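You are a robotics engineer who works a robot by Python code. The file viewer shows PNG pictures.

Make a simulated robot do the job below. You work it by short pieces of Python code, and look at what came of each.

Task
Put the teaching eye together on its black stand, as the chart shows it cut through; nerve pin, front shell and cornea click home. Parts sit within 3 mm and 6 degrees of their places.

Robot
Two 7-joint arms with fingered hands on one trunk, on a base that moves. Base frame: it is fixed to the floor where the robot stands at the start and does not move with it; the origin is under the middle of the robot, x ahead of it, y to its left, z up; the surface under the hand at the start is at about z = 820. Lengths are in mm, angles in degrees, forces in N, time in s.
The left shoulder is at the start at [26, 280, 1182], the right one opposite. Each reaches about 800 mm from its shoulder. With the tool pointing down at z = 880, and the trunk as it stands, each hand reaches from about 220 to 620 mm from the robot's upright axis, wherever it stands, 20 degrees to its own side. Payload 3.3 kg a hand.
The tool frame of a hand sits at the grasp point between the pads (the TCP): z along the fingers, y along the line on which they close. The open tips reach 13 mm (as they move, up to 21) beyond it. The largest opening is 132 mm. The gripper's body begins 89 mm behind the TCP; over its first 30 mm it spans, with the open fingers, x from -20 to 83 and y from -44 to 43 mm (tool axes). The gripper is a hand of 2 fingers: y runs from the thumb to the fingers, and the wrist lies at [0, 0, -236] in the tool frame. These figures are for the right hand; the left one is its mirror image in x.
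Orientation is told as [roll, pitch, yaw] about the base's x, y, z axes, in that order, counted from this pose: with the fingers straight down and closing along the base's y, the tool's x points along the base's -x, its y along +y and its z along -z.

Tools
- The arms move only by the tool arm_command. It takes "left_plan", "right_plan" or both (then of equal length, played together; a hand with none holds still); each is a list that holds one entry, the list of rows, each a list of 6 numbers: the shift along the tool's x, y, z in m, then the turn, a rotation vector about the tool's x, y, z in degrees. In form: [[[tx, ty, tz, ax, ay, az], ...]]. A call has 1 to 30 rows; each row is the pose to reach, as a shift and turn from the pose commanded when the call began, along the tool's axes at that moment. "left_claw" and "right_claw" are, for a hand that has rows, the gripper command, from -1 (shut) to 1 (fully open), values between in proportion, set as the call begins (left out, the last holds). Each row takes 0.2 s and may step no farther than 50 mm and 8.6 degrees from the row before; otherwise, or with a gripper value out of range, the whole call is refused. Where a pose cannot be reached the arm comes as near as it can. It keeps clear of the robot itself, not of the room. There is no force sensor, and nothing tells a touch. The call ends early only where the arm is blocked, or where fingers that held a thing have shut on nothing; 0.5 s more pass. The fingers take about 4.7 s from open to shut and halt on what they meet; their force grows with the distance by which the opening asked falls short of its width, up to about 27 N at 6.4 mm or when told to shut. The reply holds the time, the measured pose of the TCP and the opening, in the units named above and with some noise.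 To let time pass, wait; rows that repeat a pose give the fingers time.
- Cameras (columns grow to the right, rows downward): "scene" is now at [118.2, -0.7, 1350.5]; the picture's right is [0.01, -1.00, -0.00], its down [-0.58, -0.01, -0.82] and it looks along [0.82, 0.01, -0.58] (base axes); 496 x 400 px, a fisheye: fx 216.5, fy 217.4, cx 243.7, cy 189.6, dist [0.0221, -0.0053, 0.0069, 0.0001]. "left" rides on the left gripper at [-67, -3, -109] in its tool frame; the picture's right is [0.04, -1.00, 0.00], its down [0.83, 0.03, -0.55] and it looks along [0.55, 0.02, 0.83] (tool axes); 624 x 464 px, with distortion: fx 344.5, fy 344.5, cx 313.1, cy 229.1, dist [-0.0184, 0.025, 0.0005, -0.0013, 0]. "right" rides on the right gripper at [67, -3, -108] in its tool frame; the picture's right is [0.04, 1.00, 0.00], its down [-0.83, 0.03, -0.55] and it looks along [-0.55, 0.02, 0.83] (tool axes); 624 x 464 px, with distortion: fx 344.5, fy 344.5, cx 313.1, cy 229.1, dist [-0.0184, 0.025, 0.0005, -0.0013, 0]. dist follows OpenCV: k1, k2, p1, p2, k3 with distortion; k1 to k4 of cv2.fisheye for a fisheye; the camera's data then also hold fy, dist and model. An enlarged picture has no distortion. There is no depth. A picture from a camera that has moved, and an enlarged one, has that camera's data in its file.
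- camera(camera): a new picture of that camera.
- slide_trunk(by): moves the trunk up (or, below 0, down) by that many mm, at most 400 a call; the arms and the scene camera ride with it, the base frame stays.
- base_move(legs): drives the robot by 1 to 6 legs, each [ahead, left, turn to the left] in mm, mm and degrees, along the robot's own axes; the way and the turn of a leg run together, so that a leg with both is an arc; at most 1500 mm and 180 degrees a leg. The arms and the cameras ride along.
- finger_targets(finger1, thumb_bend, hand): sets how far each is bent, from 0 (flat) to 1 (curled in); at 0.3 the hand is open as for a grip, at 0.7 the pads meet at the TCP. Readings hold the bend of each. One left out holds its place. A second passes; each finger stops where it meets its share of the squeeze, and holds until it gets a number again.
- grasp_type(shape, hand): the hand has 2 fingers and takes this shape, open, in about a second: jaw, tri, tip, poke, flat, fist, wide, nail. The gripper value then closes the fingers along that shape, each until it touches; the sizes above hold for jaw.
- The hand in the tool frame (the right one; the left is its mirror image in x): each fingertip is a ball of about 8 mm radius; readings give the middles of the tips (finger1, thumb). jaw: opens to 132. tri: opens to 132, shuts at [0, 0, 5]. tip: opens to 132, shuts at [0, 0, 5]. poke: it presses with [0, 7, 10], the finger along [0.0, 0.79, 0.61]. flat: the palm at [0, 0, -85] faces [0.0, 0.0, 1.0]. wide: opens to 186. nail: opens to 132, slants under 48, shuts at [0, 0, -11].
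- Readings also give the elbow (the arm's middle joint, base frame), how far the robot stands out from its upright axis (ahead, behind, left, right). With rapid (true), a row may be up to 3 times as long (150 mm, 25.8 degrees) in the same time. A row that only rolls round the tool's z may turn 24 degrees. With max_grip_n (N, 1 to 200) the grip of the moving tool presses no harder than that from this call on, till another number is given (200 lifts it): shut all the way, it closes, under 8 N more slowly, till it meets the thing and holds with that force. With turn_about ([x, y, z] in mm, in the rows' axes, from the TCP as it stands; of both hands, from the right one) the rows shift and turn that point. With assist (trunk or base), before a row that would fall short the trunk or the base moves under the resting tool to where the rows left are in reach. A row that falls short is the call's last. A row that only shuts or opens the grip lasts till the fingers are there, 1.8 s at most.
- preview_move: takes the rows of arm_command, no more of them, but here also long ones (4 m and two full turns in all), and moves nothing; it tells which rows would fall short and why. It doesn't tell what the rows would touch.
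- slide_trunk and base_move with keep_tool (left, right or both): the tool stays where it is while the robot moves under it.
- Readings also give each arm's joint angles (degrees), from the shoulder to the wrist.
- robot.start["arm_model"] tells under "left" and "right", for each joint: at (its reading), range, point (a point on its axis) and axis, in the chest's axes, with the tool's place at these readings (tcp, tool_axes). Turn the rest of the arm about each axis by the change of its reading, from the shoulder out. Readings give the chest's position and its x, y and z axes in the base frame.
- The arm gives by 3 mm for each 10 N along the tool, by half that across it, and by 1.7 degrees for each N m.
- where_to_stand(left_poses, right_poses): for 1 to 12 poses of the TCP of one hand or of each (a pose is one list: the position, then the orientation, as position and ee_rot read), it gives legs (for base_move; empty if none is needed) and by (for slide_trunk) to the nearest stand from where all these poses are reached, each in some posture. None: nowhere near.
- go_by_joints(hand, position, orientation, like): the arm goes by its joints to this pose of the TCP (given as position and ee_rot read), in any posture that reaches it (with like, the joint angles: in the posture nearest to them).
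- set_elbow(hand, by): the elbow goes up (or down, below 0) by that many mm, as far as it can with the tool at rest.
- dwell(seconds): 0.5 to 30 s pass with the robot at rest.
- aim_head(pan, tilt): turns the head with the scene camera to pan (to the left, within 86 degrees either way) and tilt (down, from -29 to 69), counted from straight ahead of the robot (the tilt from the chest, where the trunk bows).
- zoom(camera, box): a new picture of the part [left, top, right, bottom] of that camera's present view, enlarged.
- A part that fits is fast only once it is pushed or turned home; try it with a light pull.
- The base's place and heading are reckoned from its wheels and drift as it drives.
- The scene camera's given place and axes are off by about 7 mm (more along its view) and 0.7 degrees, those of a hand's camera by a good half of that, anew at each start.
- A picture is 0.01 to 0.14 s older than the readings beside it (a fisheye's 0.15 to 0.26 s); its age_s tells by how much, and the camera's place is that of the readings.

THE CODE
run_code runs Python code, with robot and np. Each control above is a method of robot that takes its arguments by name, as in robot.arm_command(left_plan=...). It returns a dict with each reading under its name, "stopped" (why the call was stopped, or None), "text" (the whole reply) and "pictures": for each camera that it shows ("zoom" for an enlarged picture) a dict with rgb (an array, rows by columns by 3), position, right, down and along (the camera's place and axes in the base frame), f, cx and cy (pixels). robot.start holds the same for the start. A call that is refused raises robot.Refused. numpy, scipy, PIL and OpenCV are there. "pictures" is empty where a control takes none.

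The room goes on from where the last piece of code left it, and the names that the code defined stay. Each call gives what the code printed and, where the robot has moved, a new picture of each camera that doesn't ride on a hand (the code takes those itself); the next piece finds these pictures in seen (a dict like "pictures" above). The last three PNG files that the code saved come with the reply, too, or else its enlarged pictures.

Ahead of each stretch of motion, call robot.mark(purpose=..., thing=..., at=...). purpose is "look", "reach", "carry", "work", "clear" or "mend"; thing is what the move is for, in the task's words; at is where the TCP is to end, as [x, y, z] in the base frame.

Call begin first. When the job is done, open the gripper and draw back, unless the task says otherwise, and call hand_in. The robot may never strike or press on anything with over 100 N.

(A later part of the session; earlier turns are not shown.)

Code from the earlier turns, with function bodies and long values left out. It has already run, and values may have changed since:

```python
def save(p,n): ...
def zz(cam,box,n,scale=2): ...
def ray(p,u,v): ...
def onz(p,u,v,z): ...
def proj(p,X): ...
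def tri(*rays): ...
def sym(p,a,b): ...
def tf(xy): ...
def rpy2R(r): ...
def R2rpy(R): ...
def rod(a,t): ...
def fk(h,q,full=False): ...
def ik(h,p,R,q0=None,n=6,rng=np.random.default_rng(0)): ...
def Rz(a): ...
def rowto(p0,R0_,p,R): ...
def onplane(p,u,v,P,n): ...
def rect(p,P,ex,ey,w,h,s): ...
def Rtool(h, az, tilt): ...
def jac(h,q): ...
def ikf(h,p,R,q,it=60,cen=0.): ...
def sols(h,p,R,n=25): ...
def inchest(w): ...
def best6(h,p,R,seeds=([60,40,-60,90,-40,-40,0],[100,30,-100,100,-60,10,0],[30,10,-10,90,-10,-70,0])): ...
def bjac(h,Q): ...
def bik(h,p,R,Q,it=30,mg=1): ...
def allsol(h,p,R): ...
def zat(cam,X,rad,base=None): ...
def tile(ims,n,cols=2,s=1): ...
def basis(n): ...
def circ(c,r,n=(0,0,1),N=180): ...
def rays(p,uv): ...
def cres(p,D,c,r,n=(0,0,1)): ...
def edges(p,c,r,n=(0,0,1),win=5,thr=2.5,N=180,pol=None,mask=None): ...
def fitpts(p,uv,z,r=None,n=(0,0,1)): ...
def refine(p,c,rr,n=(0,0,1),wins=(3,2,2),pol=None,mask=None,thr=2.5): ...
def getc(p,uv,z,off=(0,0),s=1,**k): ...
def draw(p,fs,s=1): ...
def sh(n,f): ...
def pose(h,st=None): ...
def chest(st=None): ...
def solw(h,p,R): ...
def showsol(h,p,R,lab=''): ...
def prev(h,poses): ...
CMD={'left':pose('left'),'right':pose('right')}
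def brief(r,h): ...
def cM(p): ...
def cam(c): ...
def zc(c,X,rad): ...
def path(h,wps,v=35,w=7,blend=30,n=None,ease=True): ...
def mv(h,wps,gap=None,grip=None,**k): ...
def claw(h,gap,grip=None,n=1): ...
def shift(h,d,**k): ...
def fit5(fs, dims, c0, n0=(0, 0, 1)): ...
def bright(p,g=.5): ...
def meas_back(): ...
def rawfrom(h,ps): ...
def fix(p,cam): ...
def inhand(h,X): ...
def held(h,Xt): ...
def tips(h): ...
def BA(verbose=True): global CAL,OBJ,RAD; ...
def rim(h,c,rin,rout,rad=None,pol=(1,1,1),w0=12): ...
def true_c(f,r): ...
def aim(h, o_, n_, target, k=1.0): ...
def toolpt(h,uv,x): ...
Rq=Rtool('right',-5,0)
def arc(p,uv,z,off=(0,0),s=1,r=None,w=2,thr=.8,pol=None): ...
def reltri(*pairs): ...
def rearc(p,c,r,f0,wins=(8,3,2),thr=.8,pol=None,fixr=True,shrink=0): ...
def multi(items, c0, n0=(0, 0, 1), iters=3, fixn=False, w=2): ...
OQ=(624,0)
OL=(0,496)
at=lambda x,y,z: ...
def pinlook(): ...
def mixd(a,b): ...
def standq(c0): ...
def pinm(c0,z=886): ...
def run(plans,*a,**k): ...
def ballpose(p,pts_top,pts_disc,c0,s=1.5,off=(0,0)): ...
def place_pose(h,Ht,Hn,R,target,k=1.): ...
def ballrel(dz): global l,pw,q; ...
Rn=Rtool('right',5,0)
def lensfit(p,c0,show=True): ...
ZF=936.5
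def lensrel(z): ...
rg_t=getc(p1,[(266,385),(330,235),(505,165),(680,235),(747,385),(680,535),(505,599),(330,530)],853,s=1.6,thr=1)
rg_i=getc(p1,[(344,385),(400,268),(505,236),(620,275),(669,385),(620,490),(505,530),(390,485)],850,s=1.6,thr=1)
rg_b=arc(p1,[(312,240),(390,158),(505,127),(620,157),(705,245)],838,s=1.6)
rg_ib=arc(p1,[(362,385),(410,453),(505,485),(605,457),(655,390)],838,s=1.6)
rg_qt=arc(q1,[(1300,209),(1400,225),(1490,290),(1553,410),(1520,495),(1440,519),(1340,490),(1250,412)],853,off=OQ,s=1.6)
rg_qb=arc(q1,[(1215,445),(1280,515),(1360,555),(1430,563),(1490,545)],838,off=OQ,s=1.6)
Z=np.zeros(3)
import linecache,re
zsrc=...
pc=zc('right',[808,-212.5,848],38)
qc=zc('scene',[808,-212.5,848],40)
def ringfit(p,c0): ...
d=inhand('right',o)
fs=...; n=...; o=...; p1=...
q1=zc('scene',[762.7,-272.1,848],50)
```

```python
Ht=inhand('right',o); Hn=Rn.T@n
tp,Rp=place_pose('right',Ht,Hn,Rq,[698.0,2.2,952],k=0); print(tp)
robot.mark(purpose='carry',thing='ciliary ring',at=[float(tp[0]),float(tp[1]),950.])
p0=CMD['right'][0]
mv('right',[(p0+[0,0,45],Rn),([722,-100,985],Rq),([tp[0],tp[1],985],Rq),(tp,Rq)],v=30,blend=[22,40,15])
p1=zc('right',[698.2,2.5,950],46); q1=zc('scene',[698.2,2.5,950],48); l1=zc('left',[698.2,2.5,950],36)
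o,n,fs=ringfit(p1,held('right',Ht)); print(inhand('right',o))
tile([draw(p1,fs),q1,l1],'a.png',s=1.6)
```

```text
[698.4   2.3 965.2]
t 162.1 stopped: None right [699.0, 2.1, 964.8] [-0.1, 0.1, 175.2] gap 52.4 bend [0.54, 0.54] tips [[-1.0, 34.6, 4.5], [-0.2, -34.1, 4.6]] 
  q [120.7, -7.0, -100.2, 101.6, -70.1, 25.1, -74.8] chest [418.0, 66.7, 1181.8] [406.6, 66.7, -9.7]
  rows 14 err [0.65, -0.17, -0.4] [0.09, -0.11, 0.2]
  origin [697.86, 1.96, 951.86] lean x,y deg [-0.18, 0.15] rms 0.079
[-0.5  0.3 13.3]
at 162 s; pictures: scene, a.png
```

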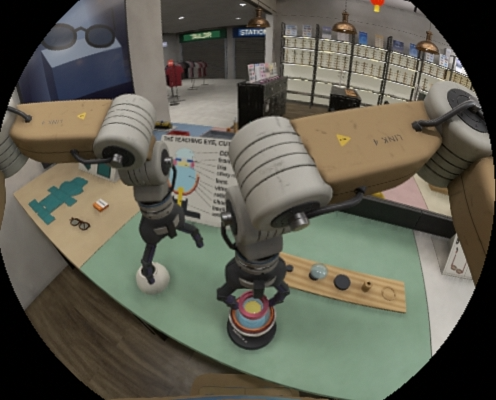

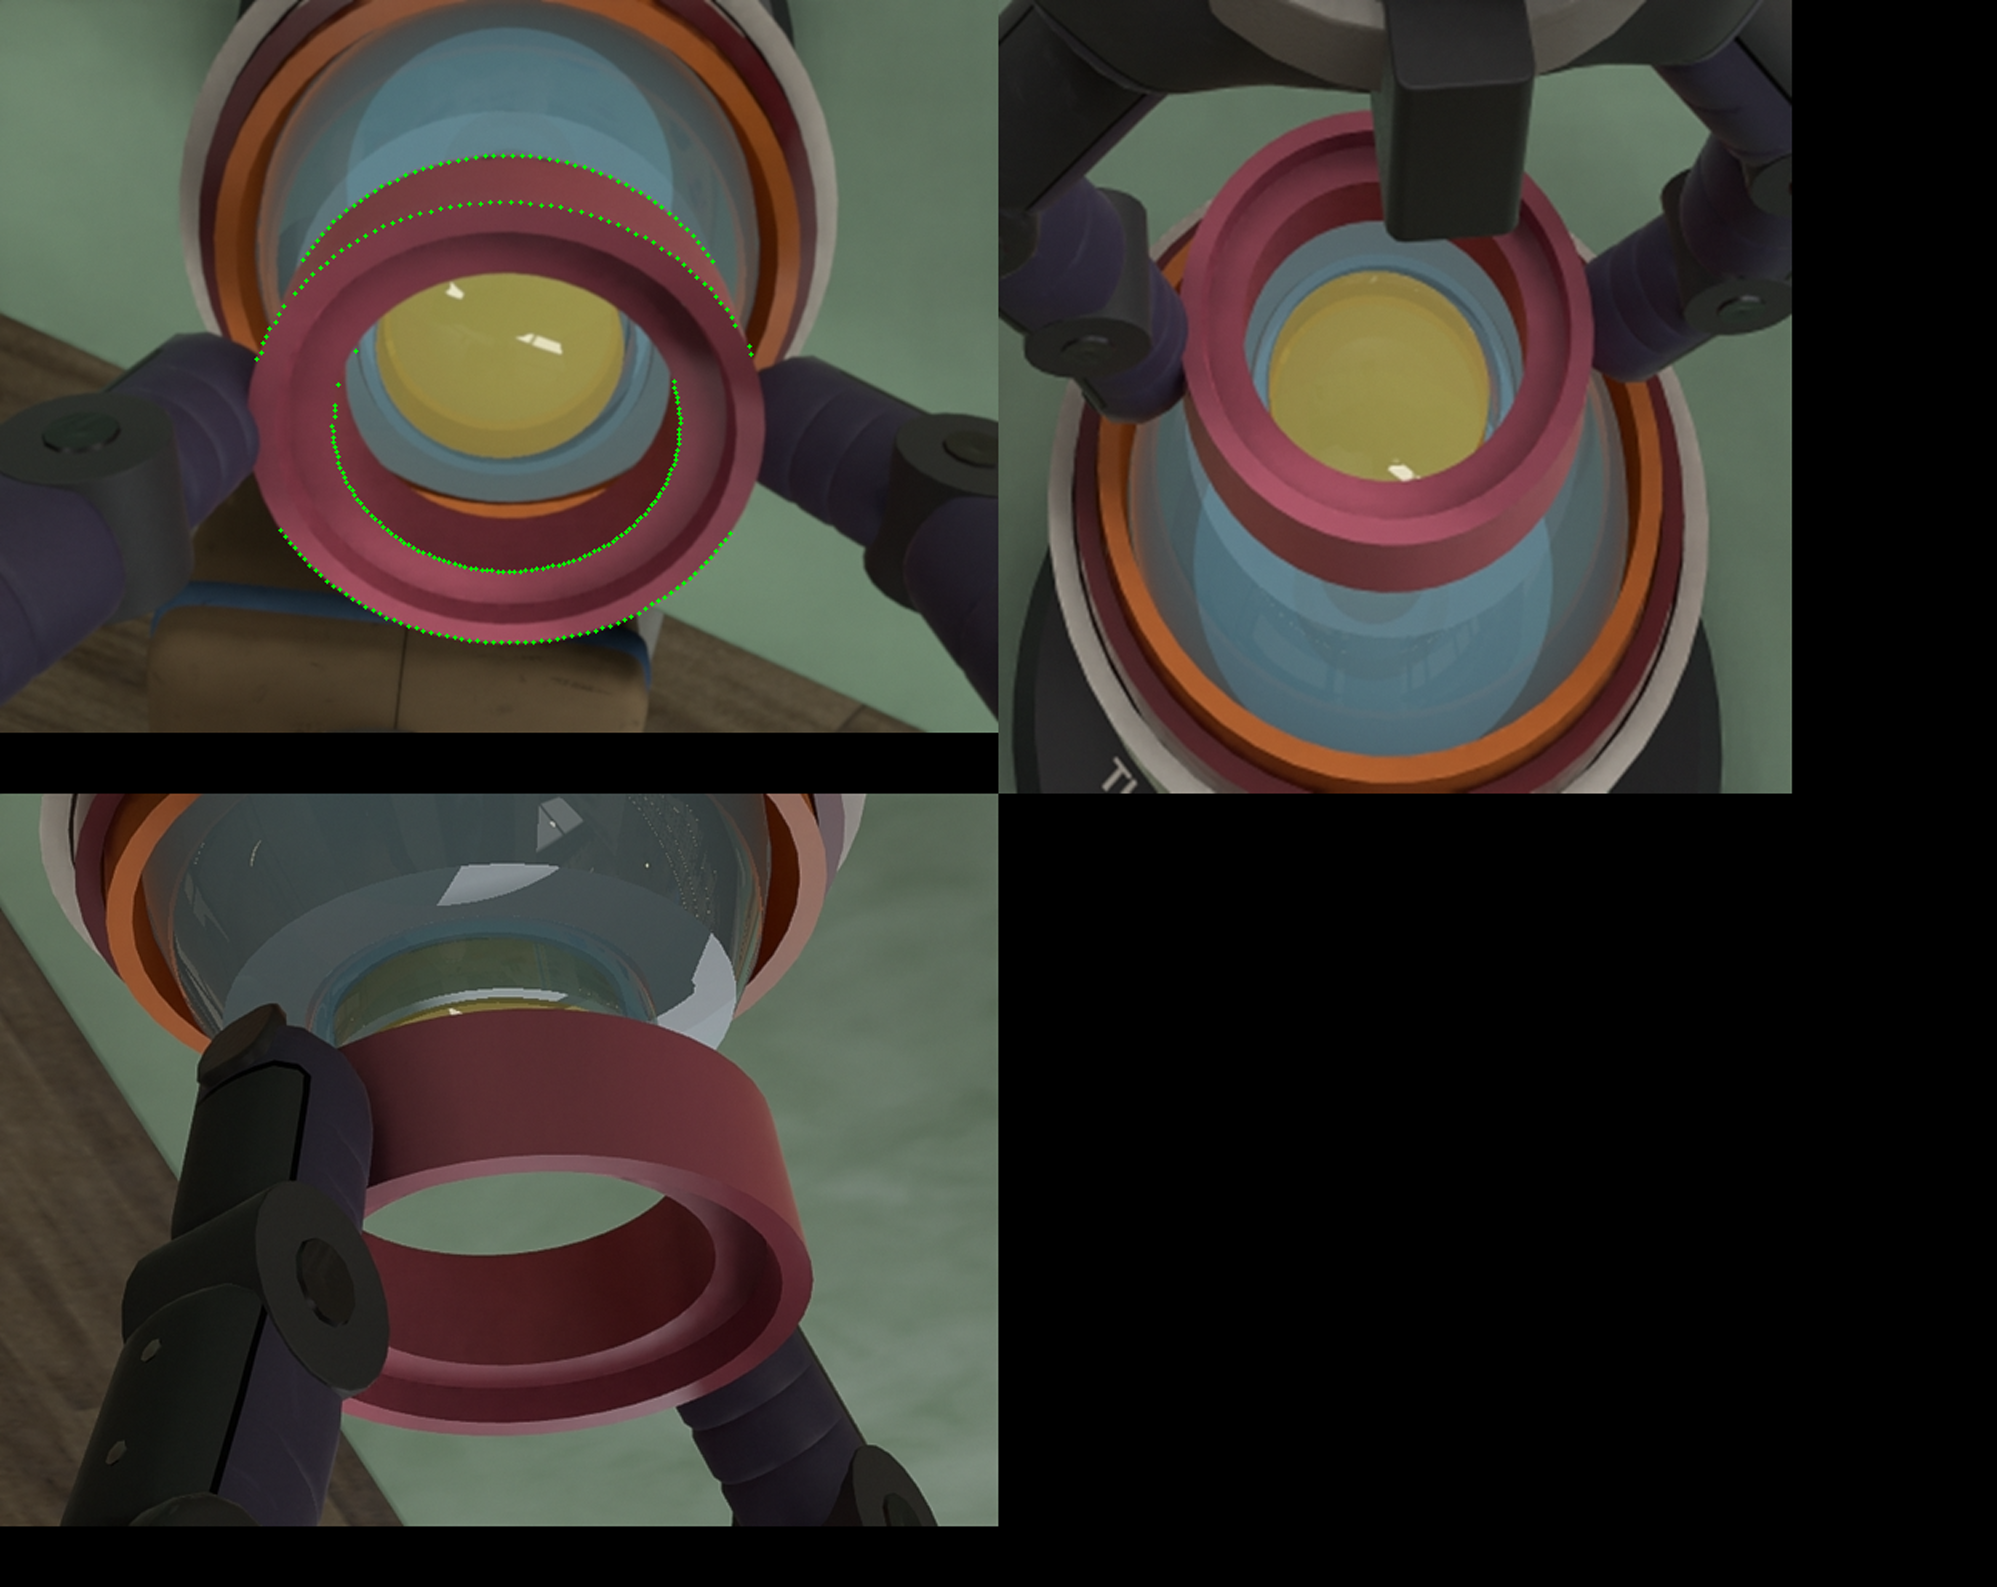

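```python
Fh=arc(p1,[(305,240),(345,175),(420,128),(510,112),(600,130),(670,180),(705,235)],ZF,s=1.6,r=28.9,thr=.5)
Fq=arc(q1,[(1215,530),(1255,585),(1320,625),(1390,637),(1460,622),(1520,585),(1555,540)],ZF,off=OQ,s=1.6,r=28.9,thr=.5)
Fl=arc(l1,[(228,1000),(270,935),(370,882),(500,864),(620,878),(700,922),(733,980),(725,1035)],ZF,off=OL,s=1.6,r=28.9,thr=.5)
Fh,Fq,Fl=[rearc(f['p'],f['c'],28.9,f,wins=(2,2),thr=.5) for f in (Fh,Fq,Fl)]
# retina rim, inner edge (orange outside)
ZR=923.6
rt_h=arc(p1,[(250,345),(217,260),(230,150),(300,48),(400,2)],ZR,s=1.6,r=42.08); rt_h2=arc(p1,[(620,2),(720,55),(785,160),(800,260),(775,345)],ZR,s=1.6,r=42.08)
bq=arc(q1,[(1195,460),(1240,535),(1310,580),(1395,592),(1480,570),(1545,510),(1578,430)],952,off=OQ,s=1.6,r=29)
bl=arc(l1,[(350,1044),(430,1017),(540,1008),(640,1020),(715,1048),(760,1090)],952,off=OL,s=1.6,r=29)
tl=arc(l1,[(380,1183),(460,1162),(560,1155),(680,1168),(770,1205),(812,1280),(770,1352),(660,1410),(500,1436),(360,1416)],967,off=OL,s=1.6,r=29,w=3)
bq,bl,tl=[rearc(f['p'],f['c'],29,f,wins=(2,2)) for f in (bq,bl,tl)]
for k,f in dict(Fh=Fh,Fq=Fq,Fl=Fl,bh=fs[2],bq=bq,bl=bl,tl=tl).items(): sh(k,f)
reltri((fs[2],Fh),(bq,Fq),(bl,Fl))
tile([draw(p1,[Fh,fs[2]]),draw(q1,[Fq,bq]),draw(l1,[Fl,bl,tl])],'a.png',s=1.3)
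```

```text
Fh [698.55, 2.31, 936.5] r 28.90 n 59 rms 0.04
Fq [697.72, 2.7, 936.5] r 28.90 n 53 rms 0.06
Fl [699.74, 3.03, 936.5] r 28.90 n 70 rms 0.11
bh [697.84, 1.94, 952.0] r 29.00 n 56 rms 0.04
bq [697.53, 3.07, 952.0] r 29.00 n 67 rms 0.03
bl [698.79, 2.25, 952.0] r 29.00 n 48 rms 0.06
tl [700.77, 3.44, 967.0] r 29.00 n 7 rms 0.18
  rel [-0.39, -0.02, 15.97] miss [0.38, 0.44, 0.08]
at 162 s; pictures: a.png
```

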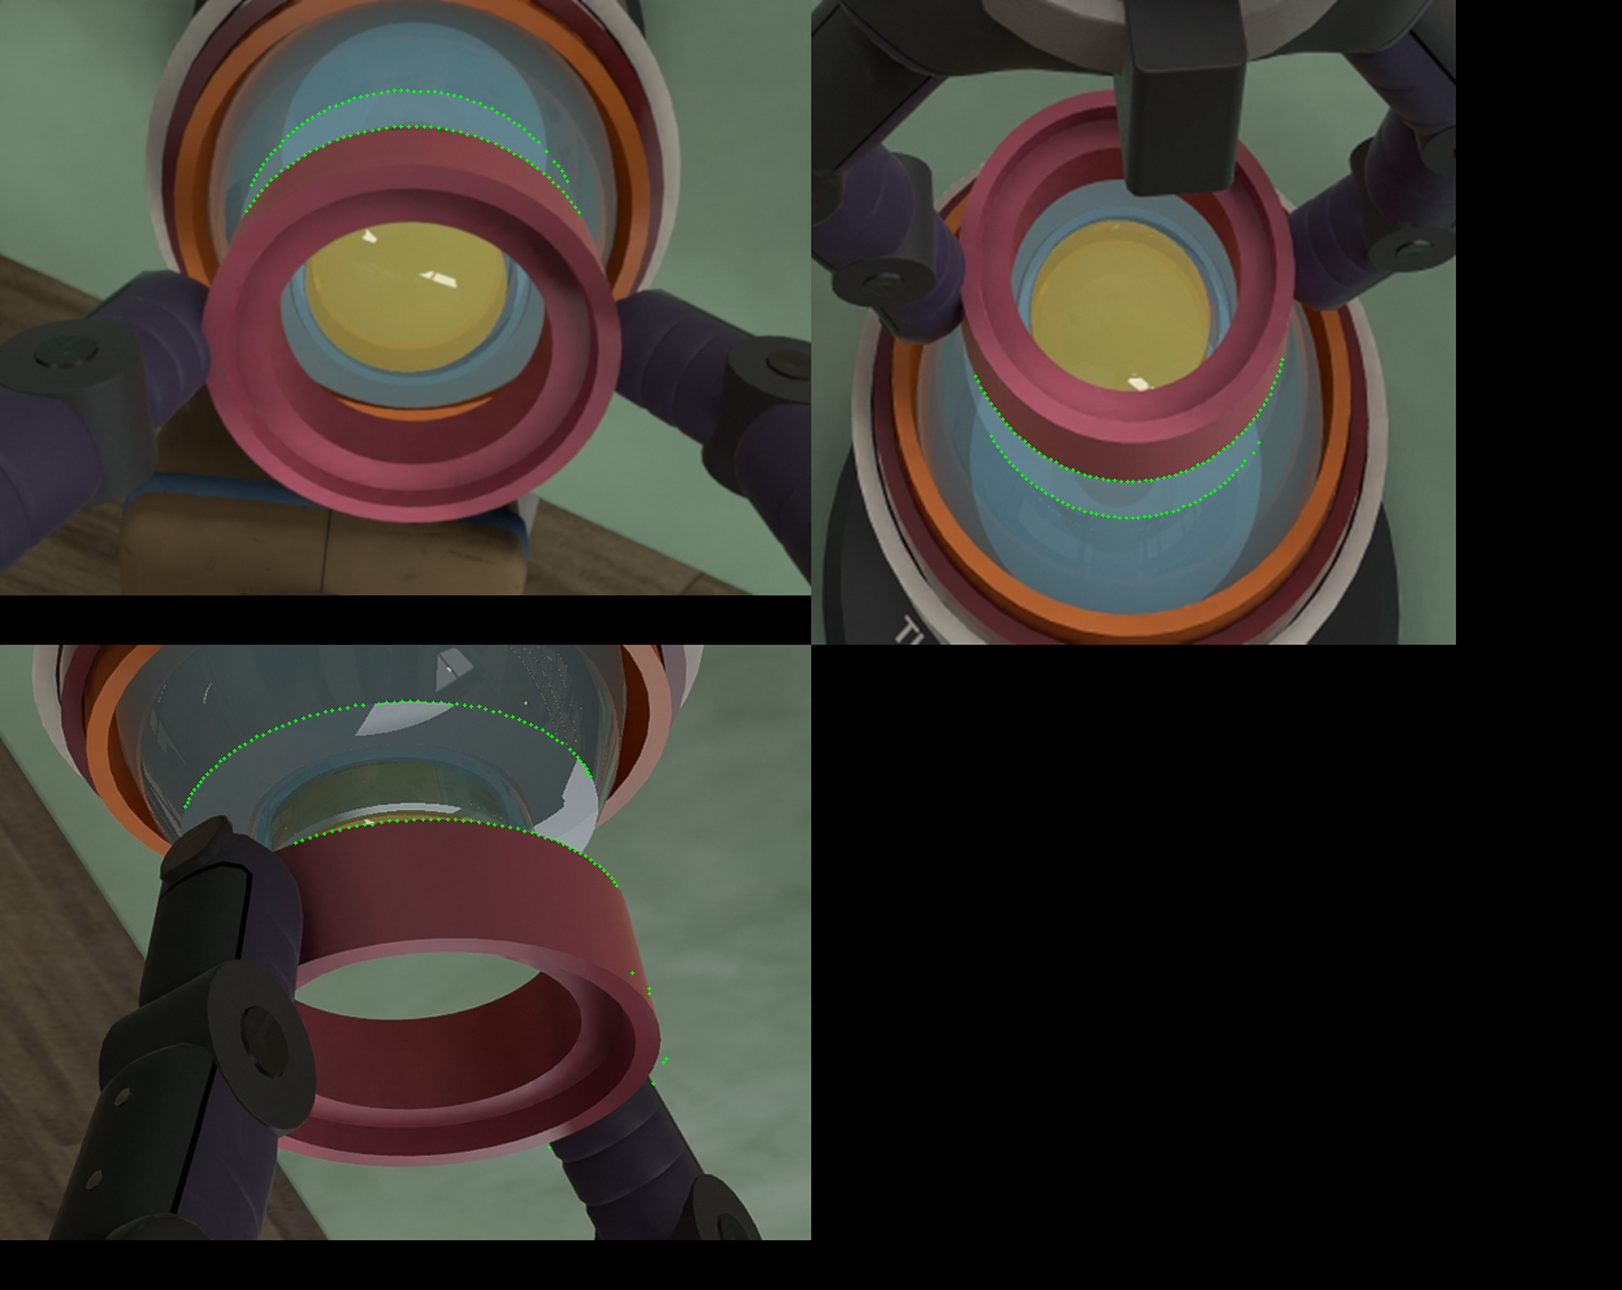

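```python
def ringrel(z):
    global p1,q1,l1
    p1=zc('right',[698.2,2.5,944],46); q1=zc('scene',[698.2,2.5,944],48); l1=zc('left',[698.2,2.5,944],36)
    F=[rearc(p,f['c'],28.9,f,wins=w,thr=.4,pol=(-1,-1,-1),shrink=s) for p,f,w,s in ((p1,Fh,(6,2,2),.15),(q1,Fq,(3,2),.1),(l1,Fl,(3,2),0))]
    o,n,fs=ringfit(p1,held('right',Ht)); print('  in hand',inhand('right',o))
    a=rearc(q1,np.r_[F[1]['c'][:2],z],29,bq,pol=(-1,1,1)); b=rearc(l1,np.r_[F[2]['c'][:2],z],29,bl,pol=(-1,1,1))
    for k,f in enumerate(F+[fs[2],a,b]): sh(k,f)
    X=reltri((fs[2],F[0]),(a,F[1]),(b,F[2]))
    tile([draw(p1,fs+[F[0]]),draw(q1,[F[1],a]),draw(l1,[F[2],b])],'a.png',s=1.6); return X
shift('right',[.35,0,-7.2],n=3)
X=ringrel(945.3)
```

```text
t 163.0 stopped: None right [699.1, 2.1, 958.3] [-0.1, 0.0, 175.2] gap 52.4 bend [0.54, 0.54] tips [[-1.0, 34.6, 4.5], [-0.2, -34.1, 4.6]] 
  q [119.8, -7.3, -100.9, 101.6, -69.7, 24.1, -74.8] chest [418.0, 66.8, 1181.8] [406.6, 66.6, -9.7]
  rows 3 err [0.4, -0.17, 0.3] [0.1, -0.01, 0.2]
  origin [698.2, 1.96, 944.65] lean x,y deg [-0.19, 0.08] rms 0.093
  in hand [-0.5  0.3 13.4]
0 [698.28, 1.84, 936.5] r 28.90 n 50 rms 0.05
1 [697.49, 2.81, 936.5] r 28.90 n 48 rms 0.04
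2 [699.75, 2.97, 936.5] r 28.90 n 61 rms 0.10
3 [698.19, 1.93, 944.8] r 29.00 n 56 rms 0.03
4 [697.82, 3.13, 945.3] r 29.00 n 67 rms 0.03
5 [700.03, 3.52, 945.3] r 29.00 n 48 rms 0.07
  rel [0.21, 0.26, 8.74] miss [0.19, 0.15, 0.16]
at 163 s; pictures: scene, a.png
```

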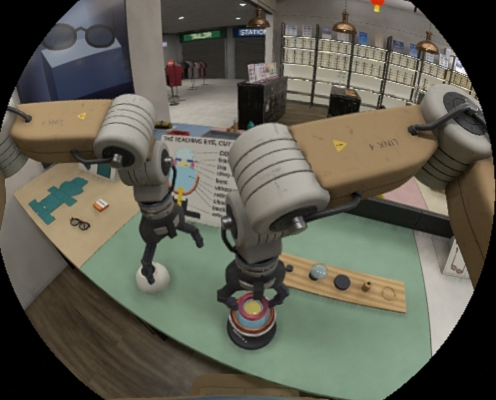

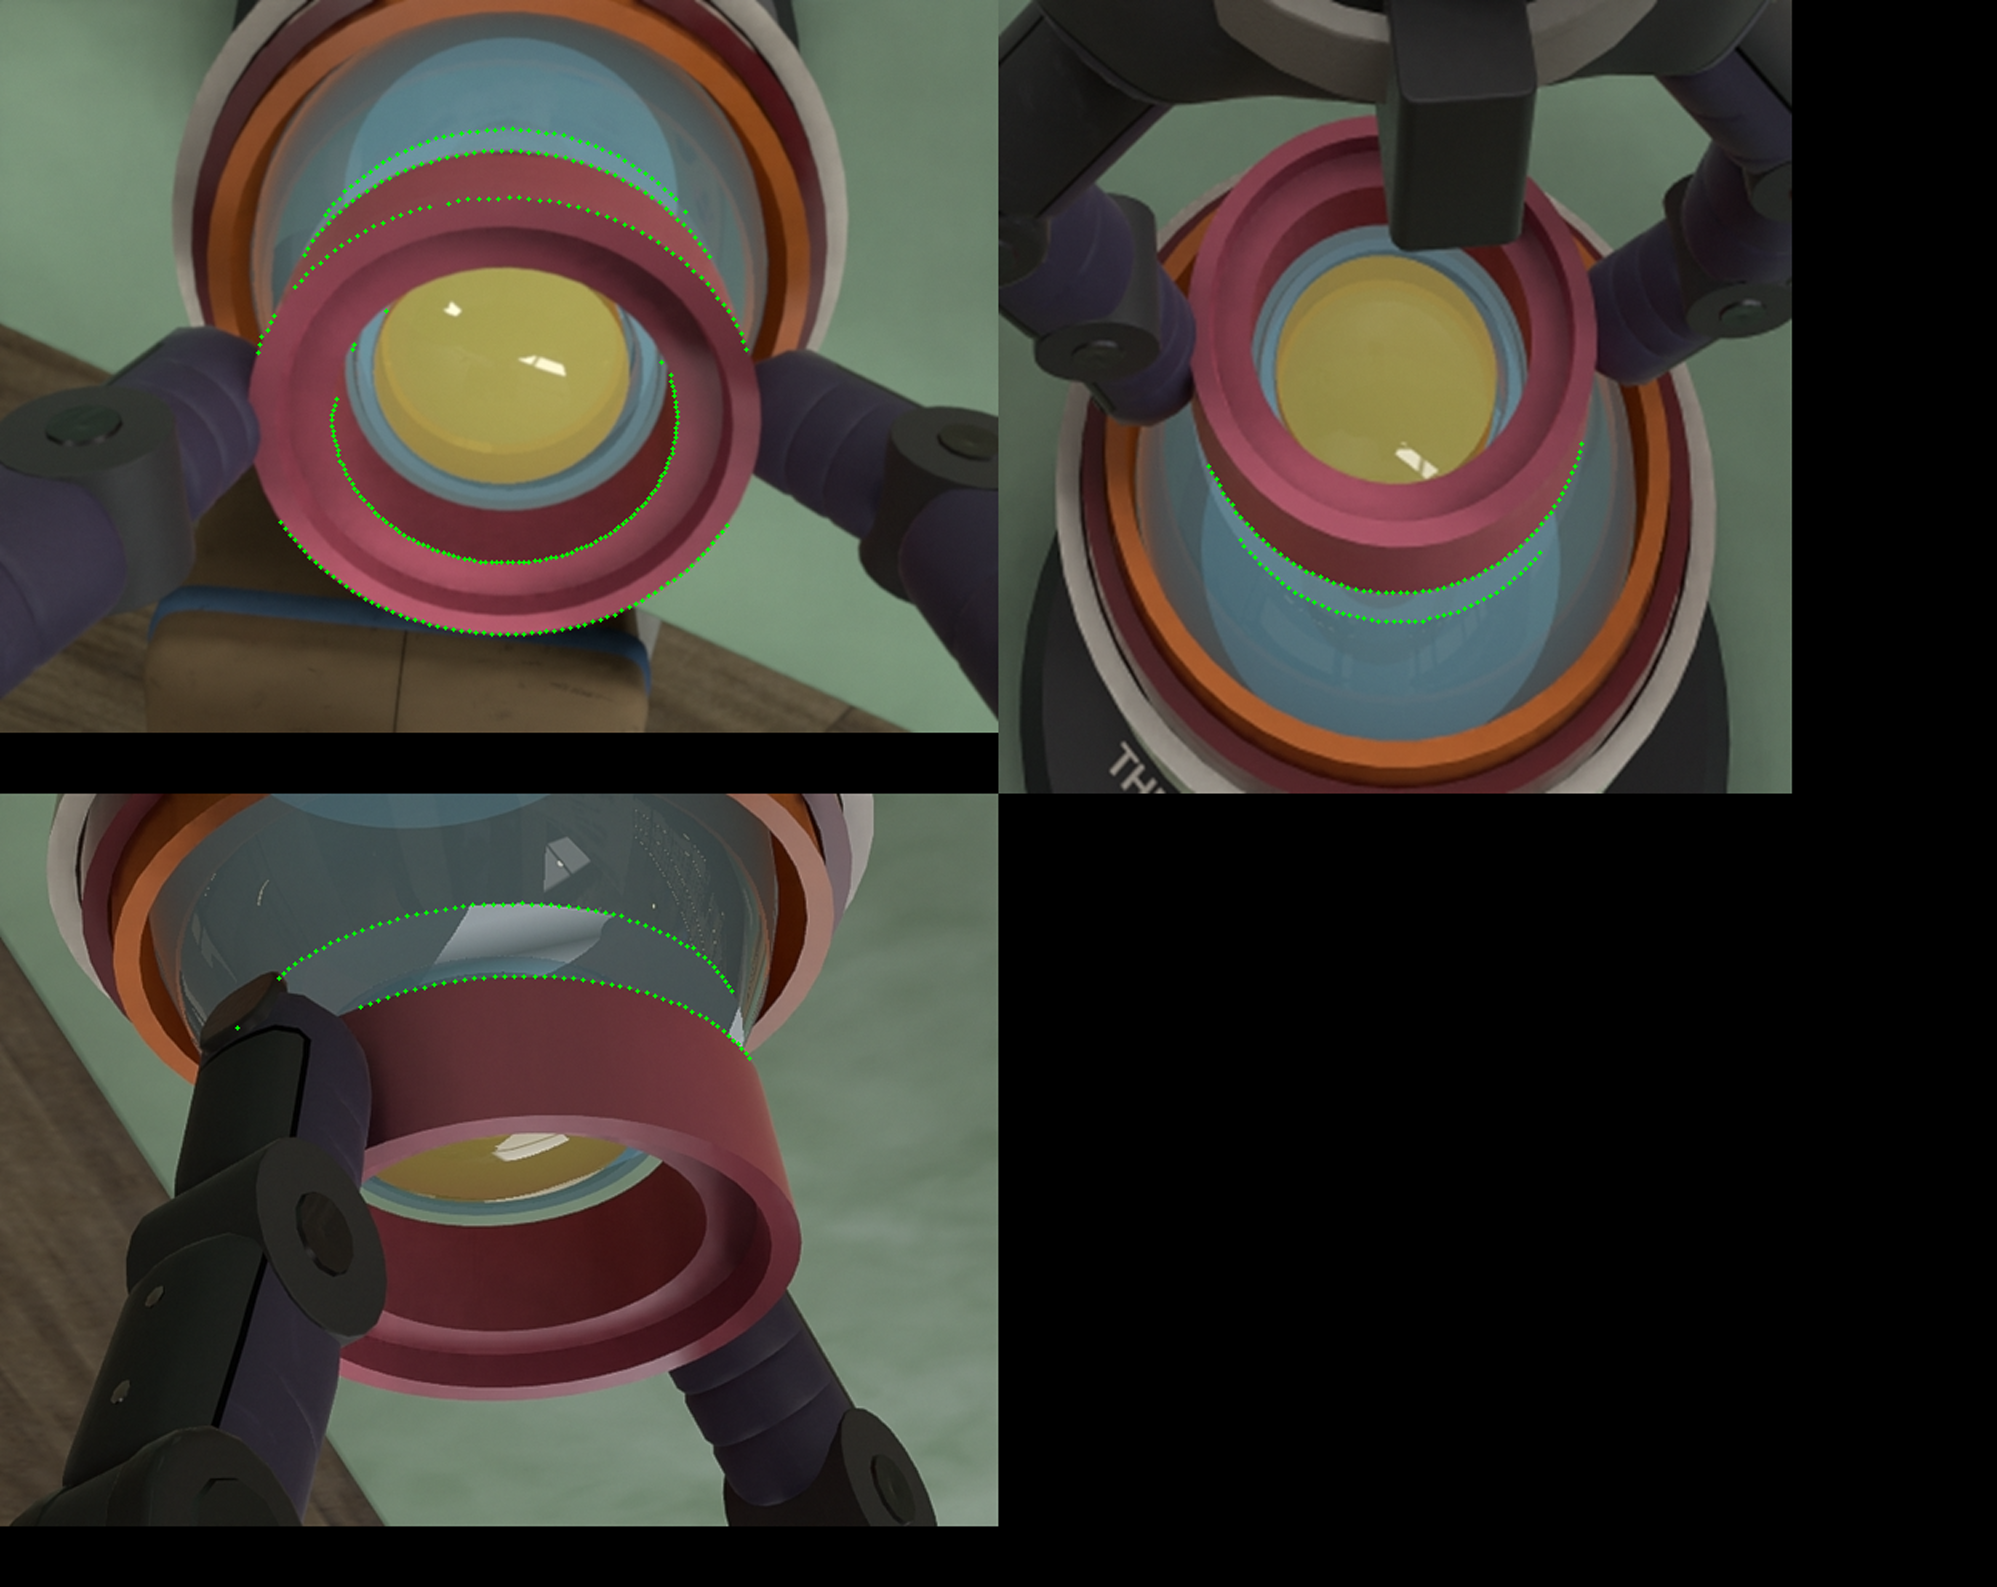

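```python
shift('right',[-.15,-.15,-3.2],n=2)
X=ringrel(942)
```

```text
t 163.8 stopped: None right [699.3, 2.6, 954.1] [-0.1, 0.1, 175.2] gap 52.4 bend [0.54, 0.54] tips [[-1.0, 34.6, 4.5], [-0.2, -34.1, 4.6]] 
  q [119.3, -7.3, -101.2, 101.9, -69.6, 23.4, -74.5] chest [418.0, 66.8, 1181.8] [406.6, 66.6, -9.7]
  rows 2 err [0.75, 0.48, -0.7] [0.09, -0.11, 0.2]
  origin [698.05, 1.82, 941.44] lean x,y deg [-0.18, 0.02] rms 0.090
  in hand [-0.5  0.3 13.4]
0 [698.15, 2.37, 936.5] r 28.90 n 51 rms 0.07
1 [697.53, 2.77, 936.5] r 28.90 n 48 rms 0.05
2 [699.68, 3.09, 936.5] r 28.90 n 59 rms 0.11
3 [698.04, 1.79, 941.6] r 29.00 n 56 rms 0.04
4 [698.05, 2.22, 942.0] r 29.00 n 67 rms 0.03
5 [700.07, 3.37, 942.0] r 29.00 n 48 rms 0.06
  rel [0.21, -0.41, 5.4] miss [0.23, 0.35, 0.4]
at 164 s; pictures: scene, a.png
```

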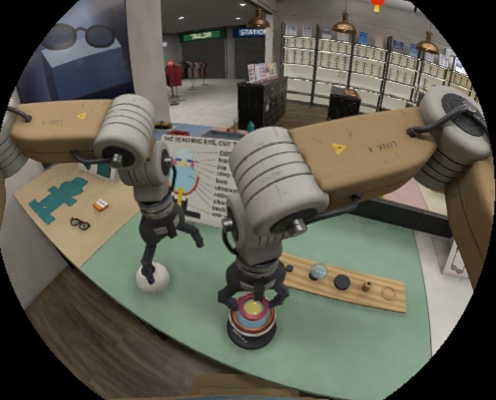

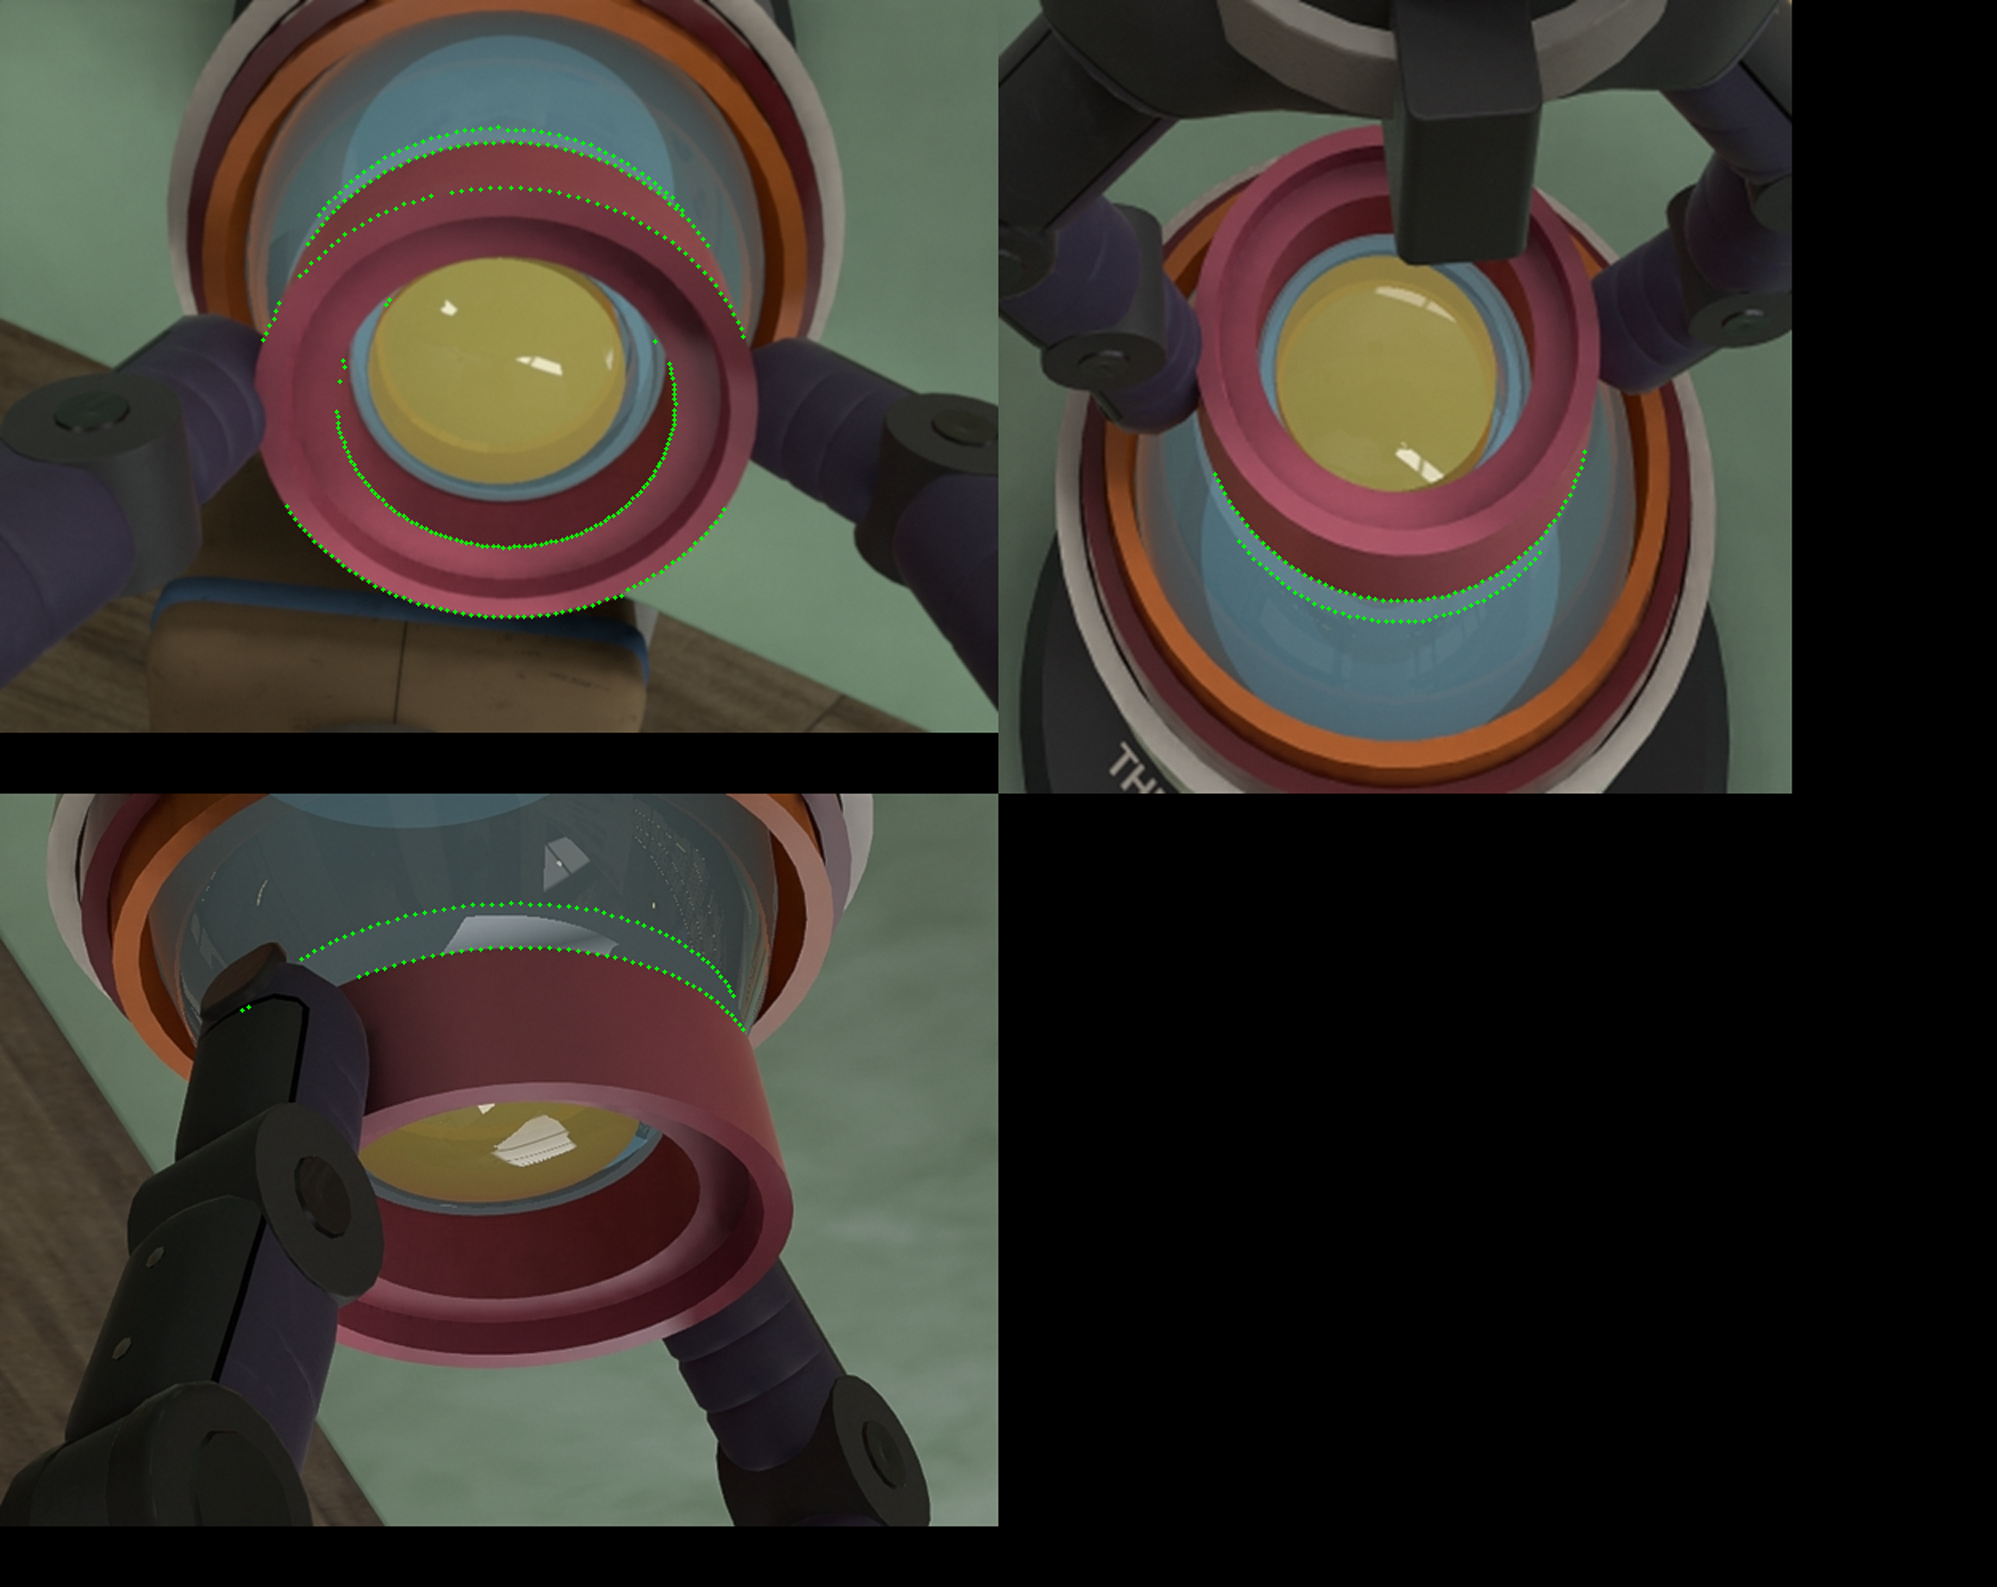

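```python
shift('right',[-.1,.2,-4.9],n=2)
robot.mark(purpose='clear',thing='ciliary ring',at=[float(x) for x in CMD['right'][0]])
claw('right',67)
p1=zc('right',[698.2,2.5,940],52); q1=zc('scene',[698.2,2.5,936],56); l1=zc('left',[698.2,2.5,935],46)
o,n,fs=ringfit(p1,[698.2,2.3,936.5])
tile([draw(p1,fs),q1,l1],'a.png',s=1.6)
```

```text
t 164.5 stopped: None right [699.1, 2.1, 950.0] [0.0, 0.0, 175.2] gap 52.4 bend [0.54, 0.54] tips [[-1.0, 34.6, 4.5], [-0.2, -34.1, 4.6]] 
  q [118.7, -7.6, -101.6, 101.6, -69.3, 22.9, -74.6] chest [418.0, 66.8, 1181.8] [406.6, 66.6, -9.7]
  rows 2 err [0.65, -0.22, 0.1] [0.0, 0.0, 0.2]
t 165.5 stopped: None right [699.1, 2.1, 950.3] [-0.1, 0.1, 175.2] gap 67.4 bend [0.5, 0.49] tips [[0.4, 41.5, 4.1], [0.8, -42.7, 4.0]] 
  q [118.8, -7.6, -101.6, 101.6, -69.3, 22.9, -74.6] chest [418.0, 66.8, 1181.8] [406.6, 66.6, -9.7]
  rows 1 err [0.65, -0.22, 0.4] [0.09, -0.11, 0.2]
  origin [697.87, 2.23, 935.58] lean x,y deg [0.08, -0.14] rms 0.535
at 166 s; pictures: scene, a.png
```

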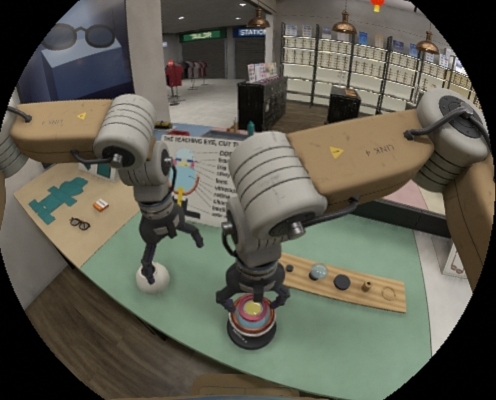

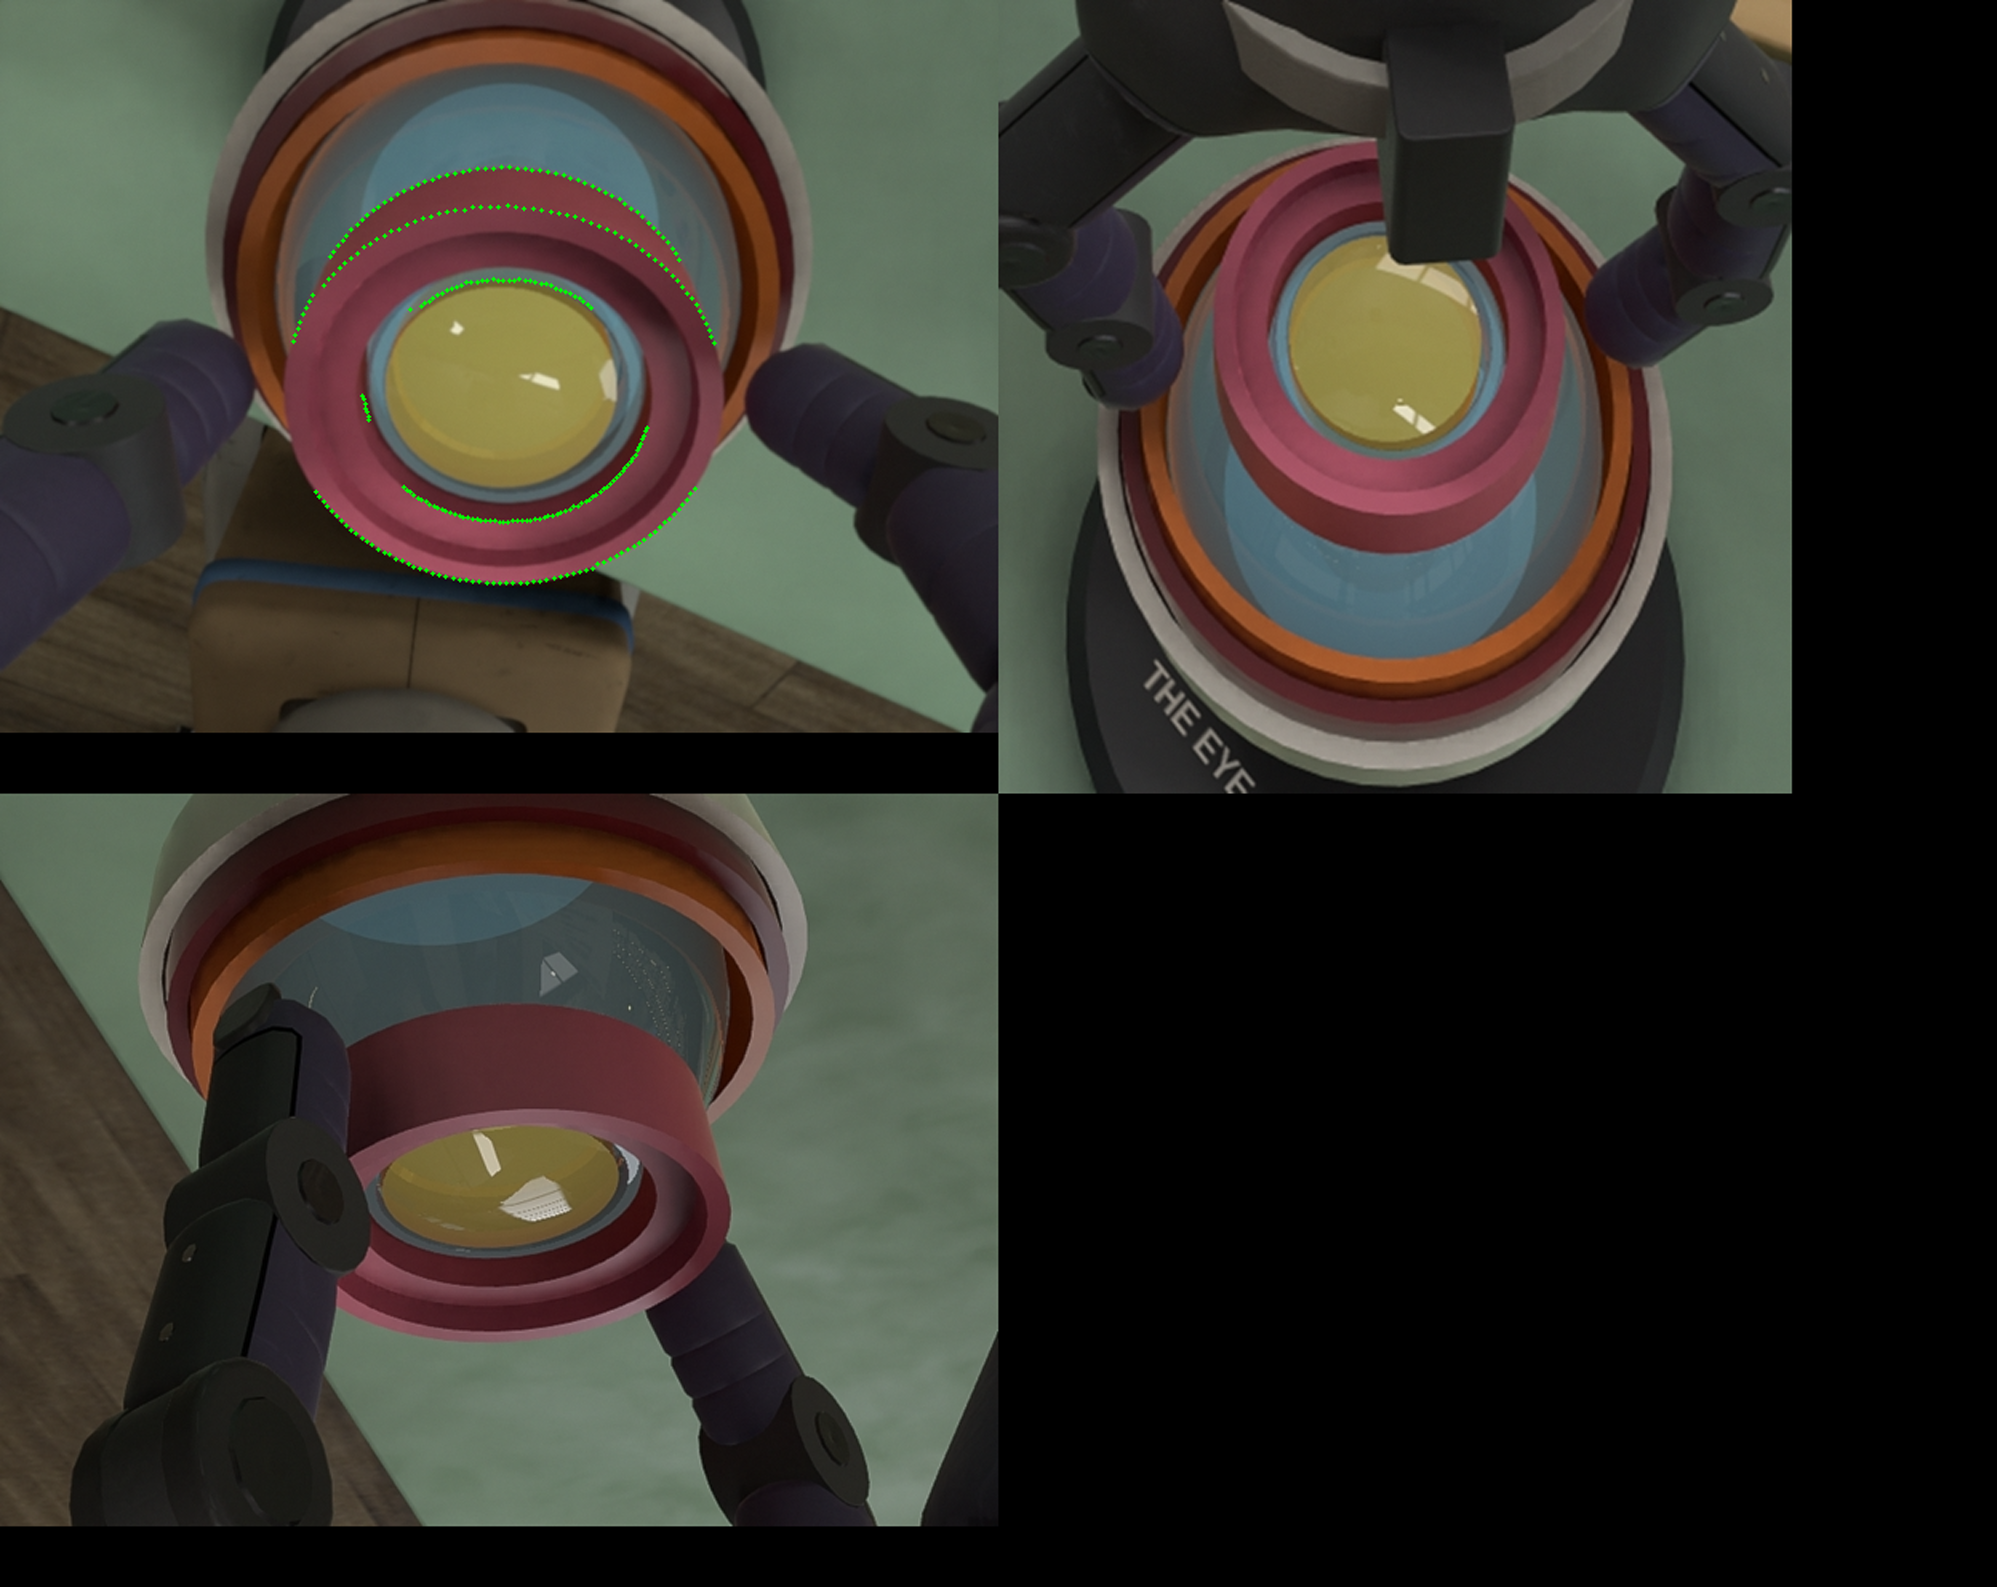

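```python
rc=arc(p1,[(312,420),(350,510),(430,555),(505,566),(600,548),(670,495),(700,420)],951.5,s=1.6); sh('recess top',rc)
rb_=arc(p1,[(330,455),(370,505),(430,540),(505,551),(600,532),(660,485),(690,420)],948.5,s=1.6); sh('recess floor',rb_)
ro=arc(p1,[(290,430),(340,520),(420,570),(505,583),(600,566),(680,510),(720,430)],951.5,s=1.6); sh('outer top',ro)
for az,ti,az2 in [(5,0,-5),(15,8,10),(15,12,15),(20,15,30),(20,20,45)]:
    Ri=Rtool('right',az,ti); Rj=Rtool('right',az2,ti)
    print(az,ti,az2,prev('right',[(np.array([698,2,985.]),Rq),(np.array([888,-81,900.]),Ri),(np.array([888,-81,846.]),Ri),(np.array([888,-81,900.]),Ri),(np.array([698,2,990.]),Rj),(np.array([698,2,960.]),Rj)])[:260])
```

```text
recess top [698.54, 2.13, 951.5] r 25.74 n 87 rms 0.04
recess floor [698.77, 1.92, 948.5] r 25.25 n 32 rms 0.06
outer top [698.39, 2.23, 951.5] r 28.78 n 84 rms 0.06
5 0 -5 right hand would fall short: row 2, 3, 4 (row 2: the arm would meet the robot's body; short by 22.0 mm and 1.0 degrees; another posture of the arm reaches the last pose; with assist the robot looks for a place from which the rows are in reach)
15 8 10 every row is in reach
15 12 15 every row is in reach
20 15 30 every row is in reach
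20 20 45 every row is in reach
at 166 s; pictures: scene
```

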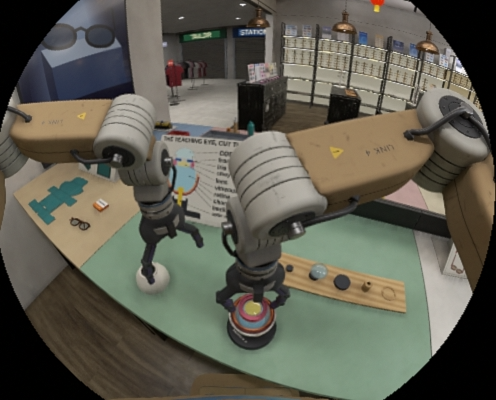

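```python
Ri=Rtool('right',15,12); gi=np.array([888,-81.2,842.3])-5*Ri[:,2]; print(gi)
robot.mark(purpose='reach',thing='iris',at=[float(x) for x in gi])
p0=CMD['right'][0]
ps=path('right',[(p0+[0,0,38],Rq),([780,-35,988],Rtool('right',3,5)),(gi+[0,0,60],Ri),(gi+[0,0,24],Ri)],blend=[15,35,18])
run({'right':ps},{'right':62})
p1=zc('right',[888,-81.2,842],42); q1=zc('scene',[888,-81.2,842],48)
tile([p1,q1],'a.png',s=1.6)
```

```text
[887.  -81.5 847.2]
t 168.1 stopped: None right [887.9, -81.5, 871.0] [0.1, 11.6, -164.9] gap 62.0 bend [0.51, 0.51] tips [[0.2, 38.9, 4.1], [-0.4, -39.0, 4.7]] 
  q [107.9, -5.2, -127.2, 69.8, -50.6, 18.2, -124.6] chest [418.5, 66.4, 1182.2] [406.6, 66.6, -9.7]
  rows 10 err [0.9, -0.03, -0.19] [-0.2, 0.36, 0.08]
at 168 s; pictures: scene, a.png
```

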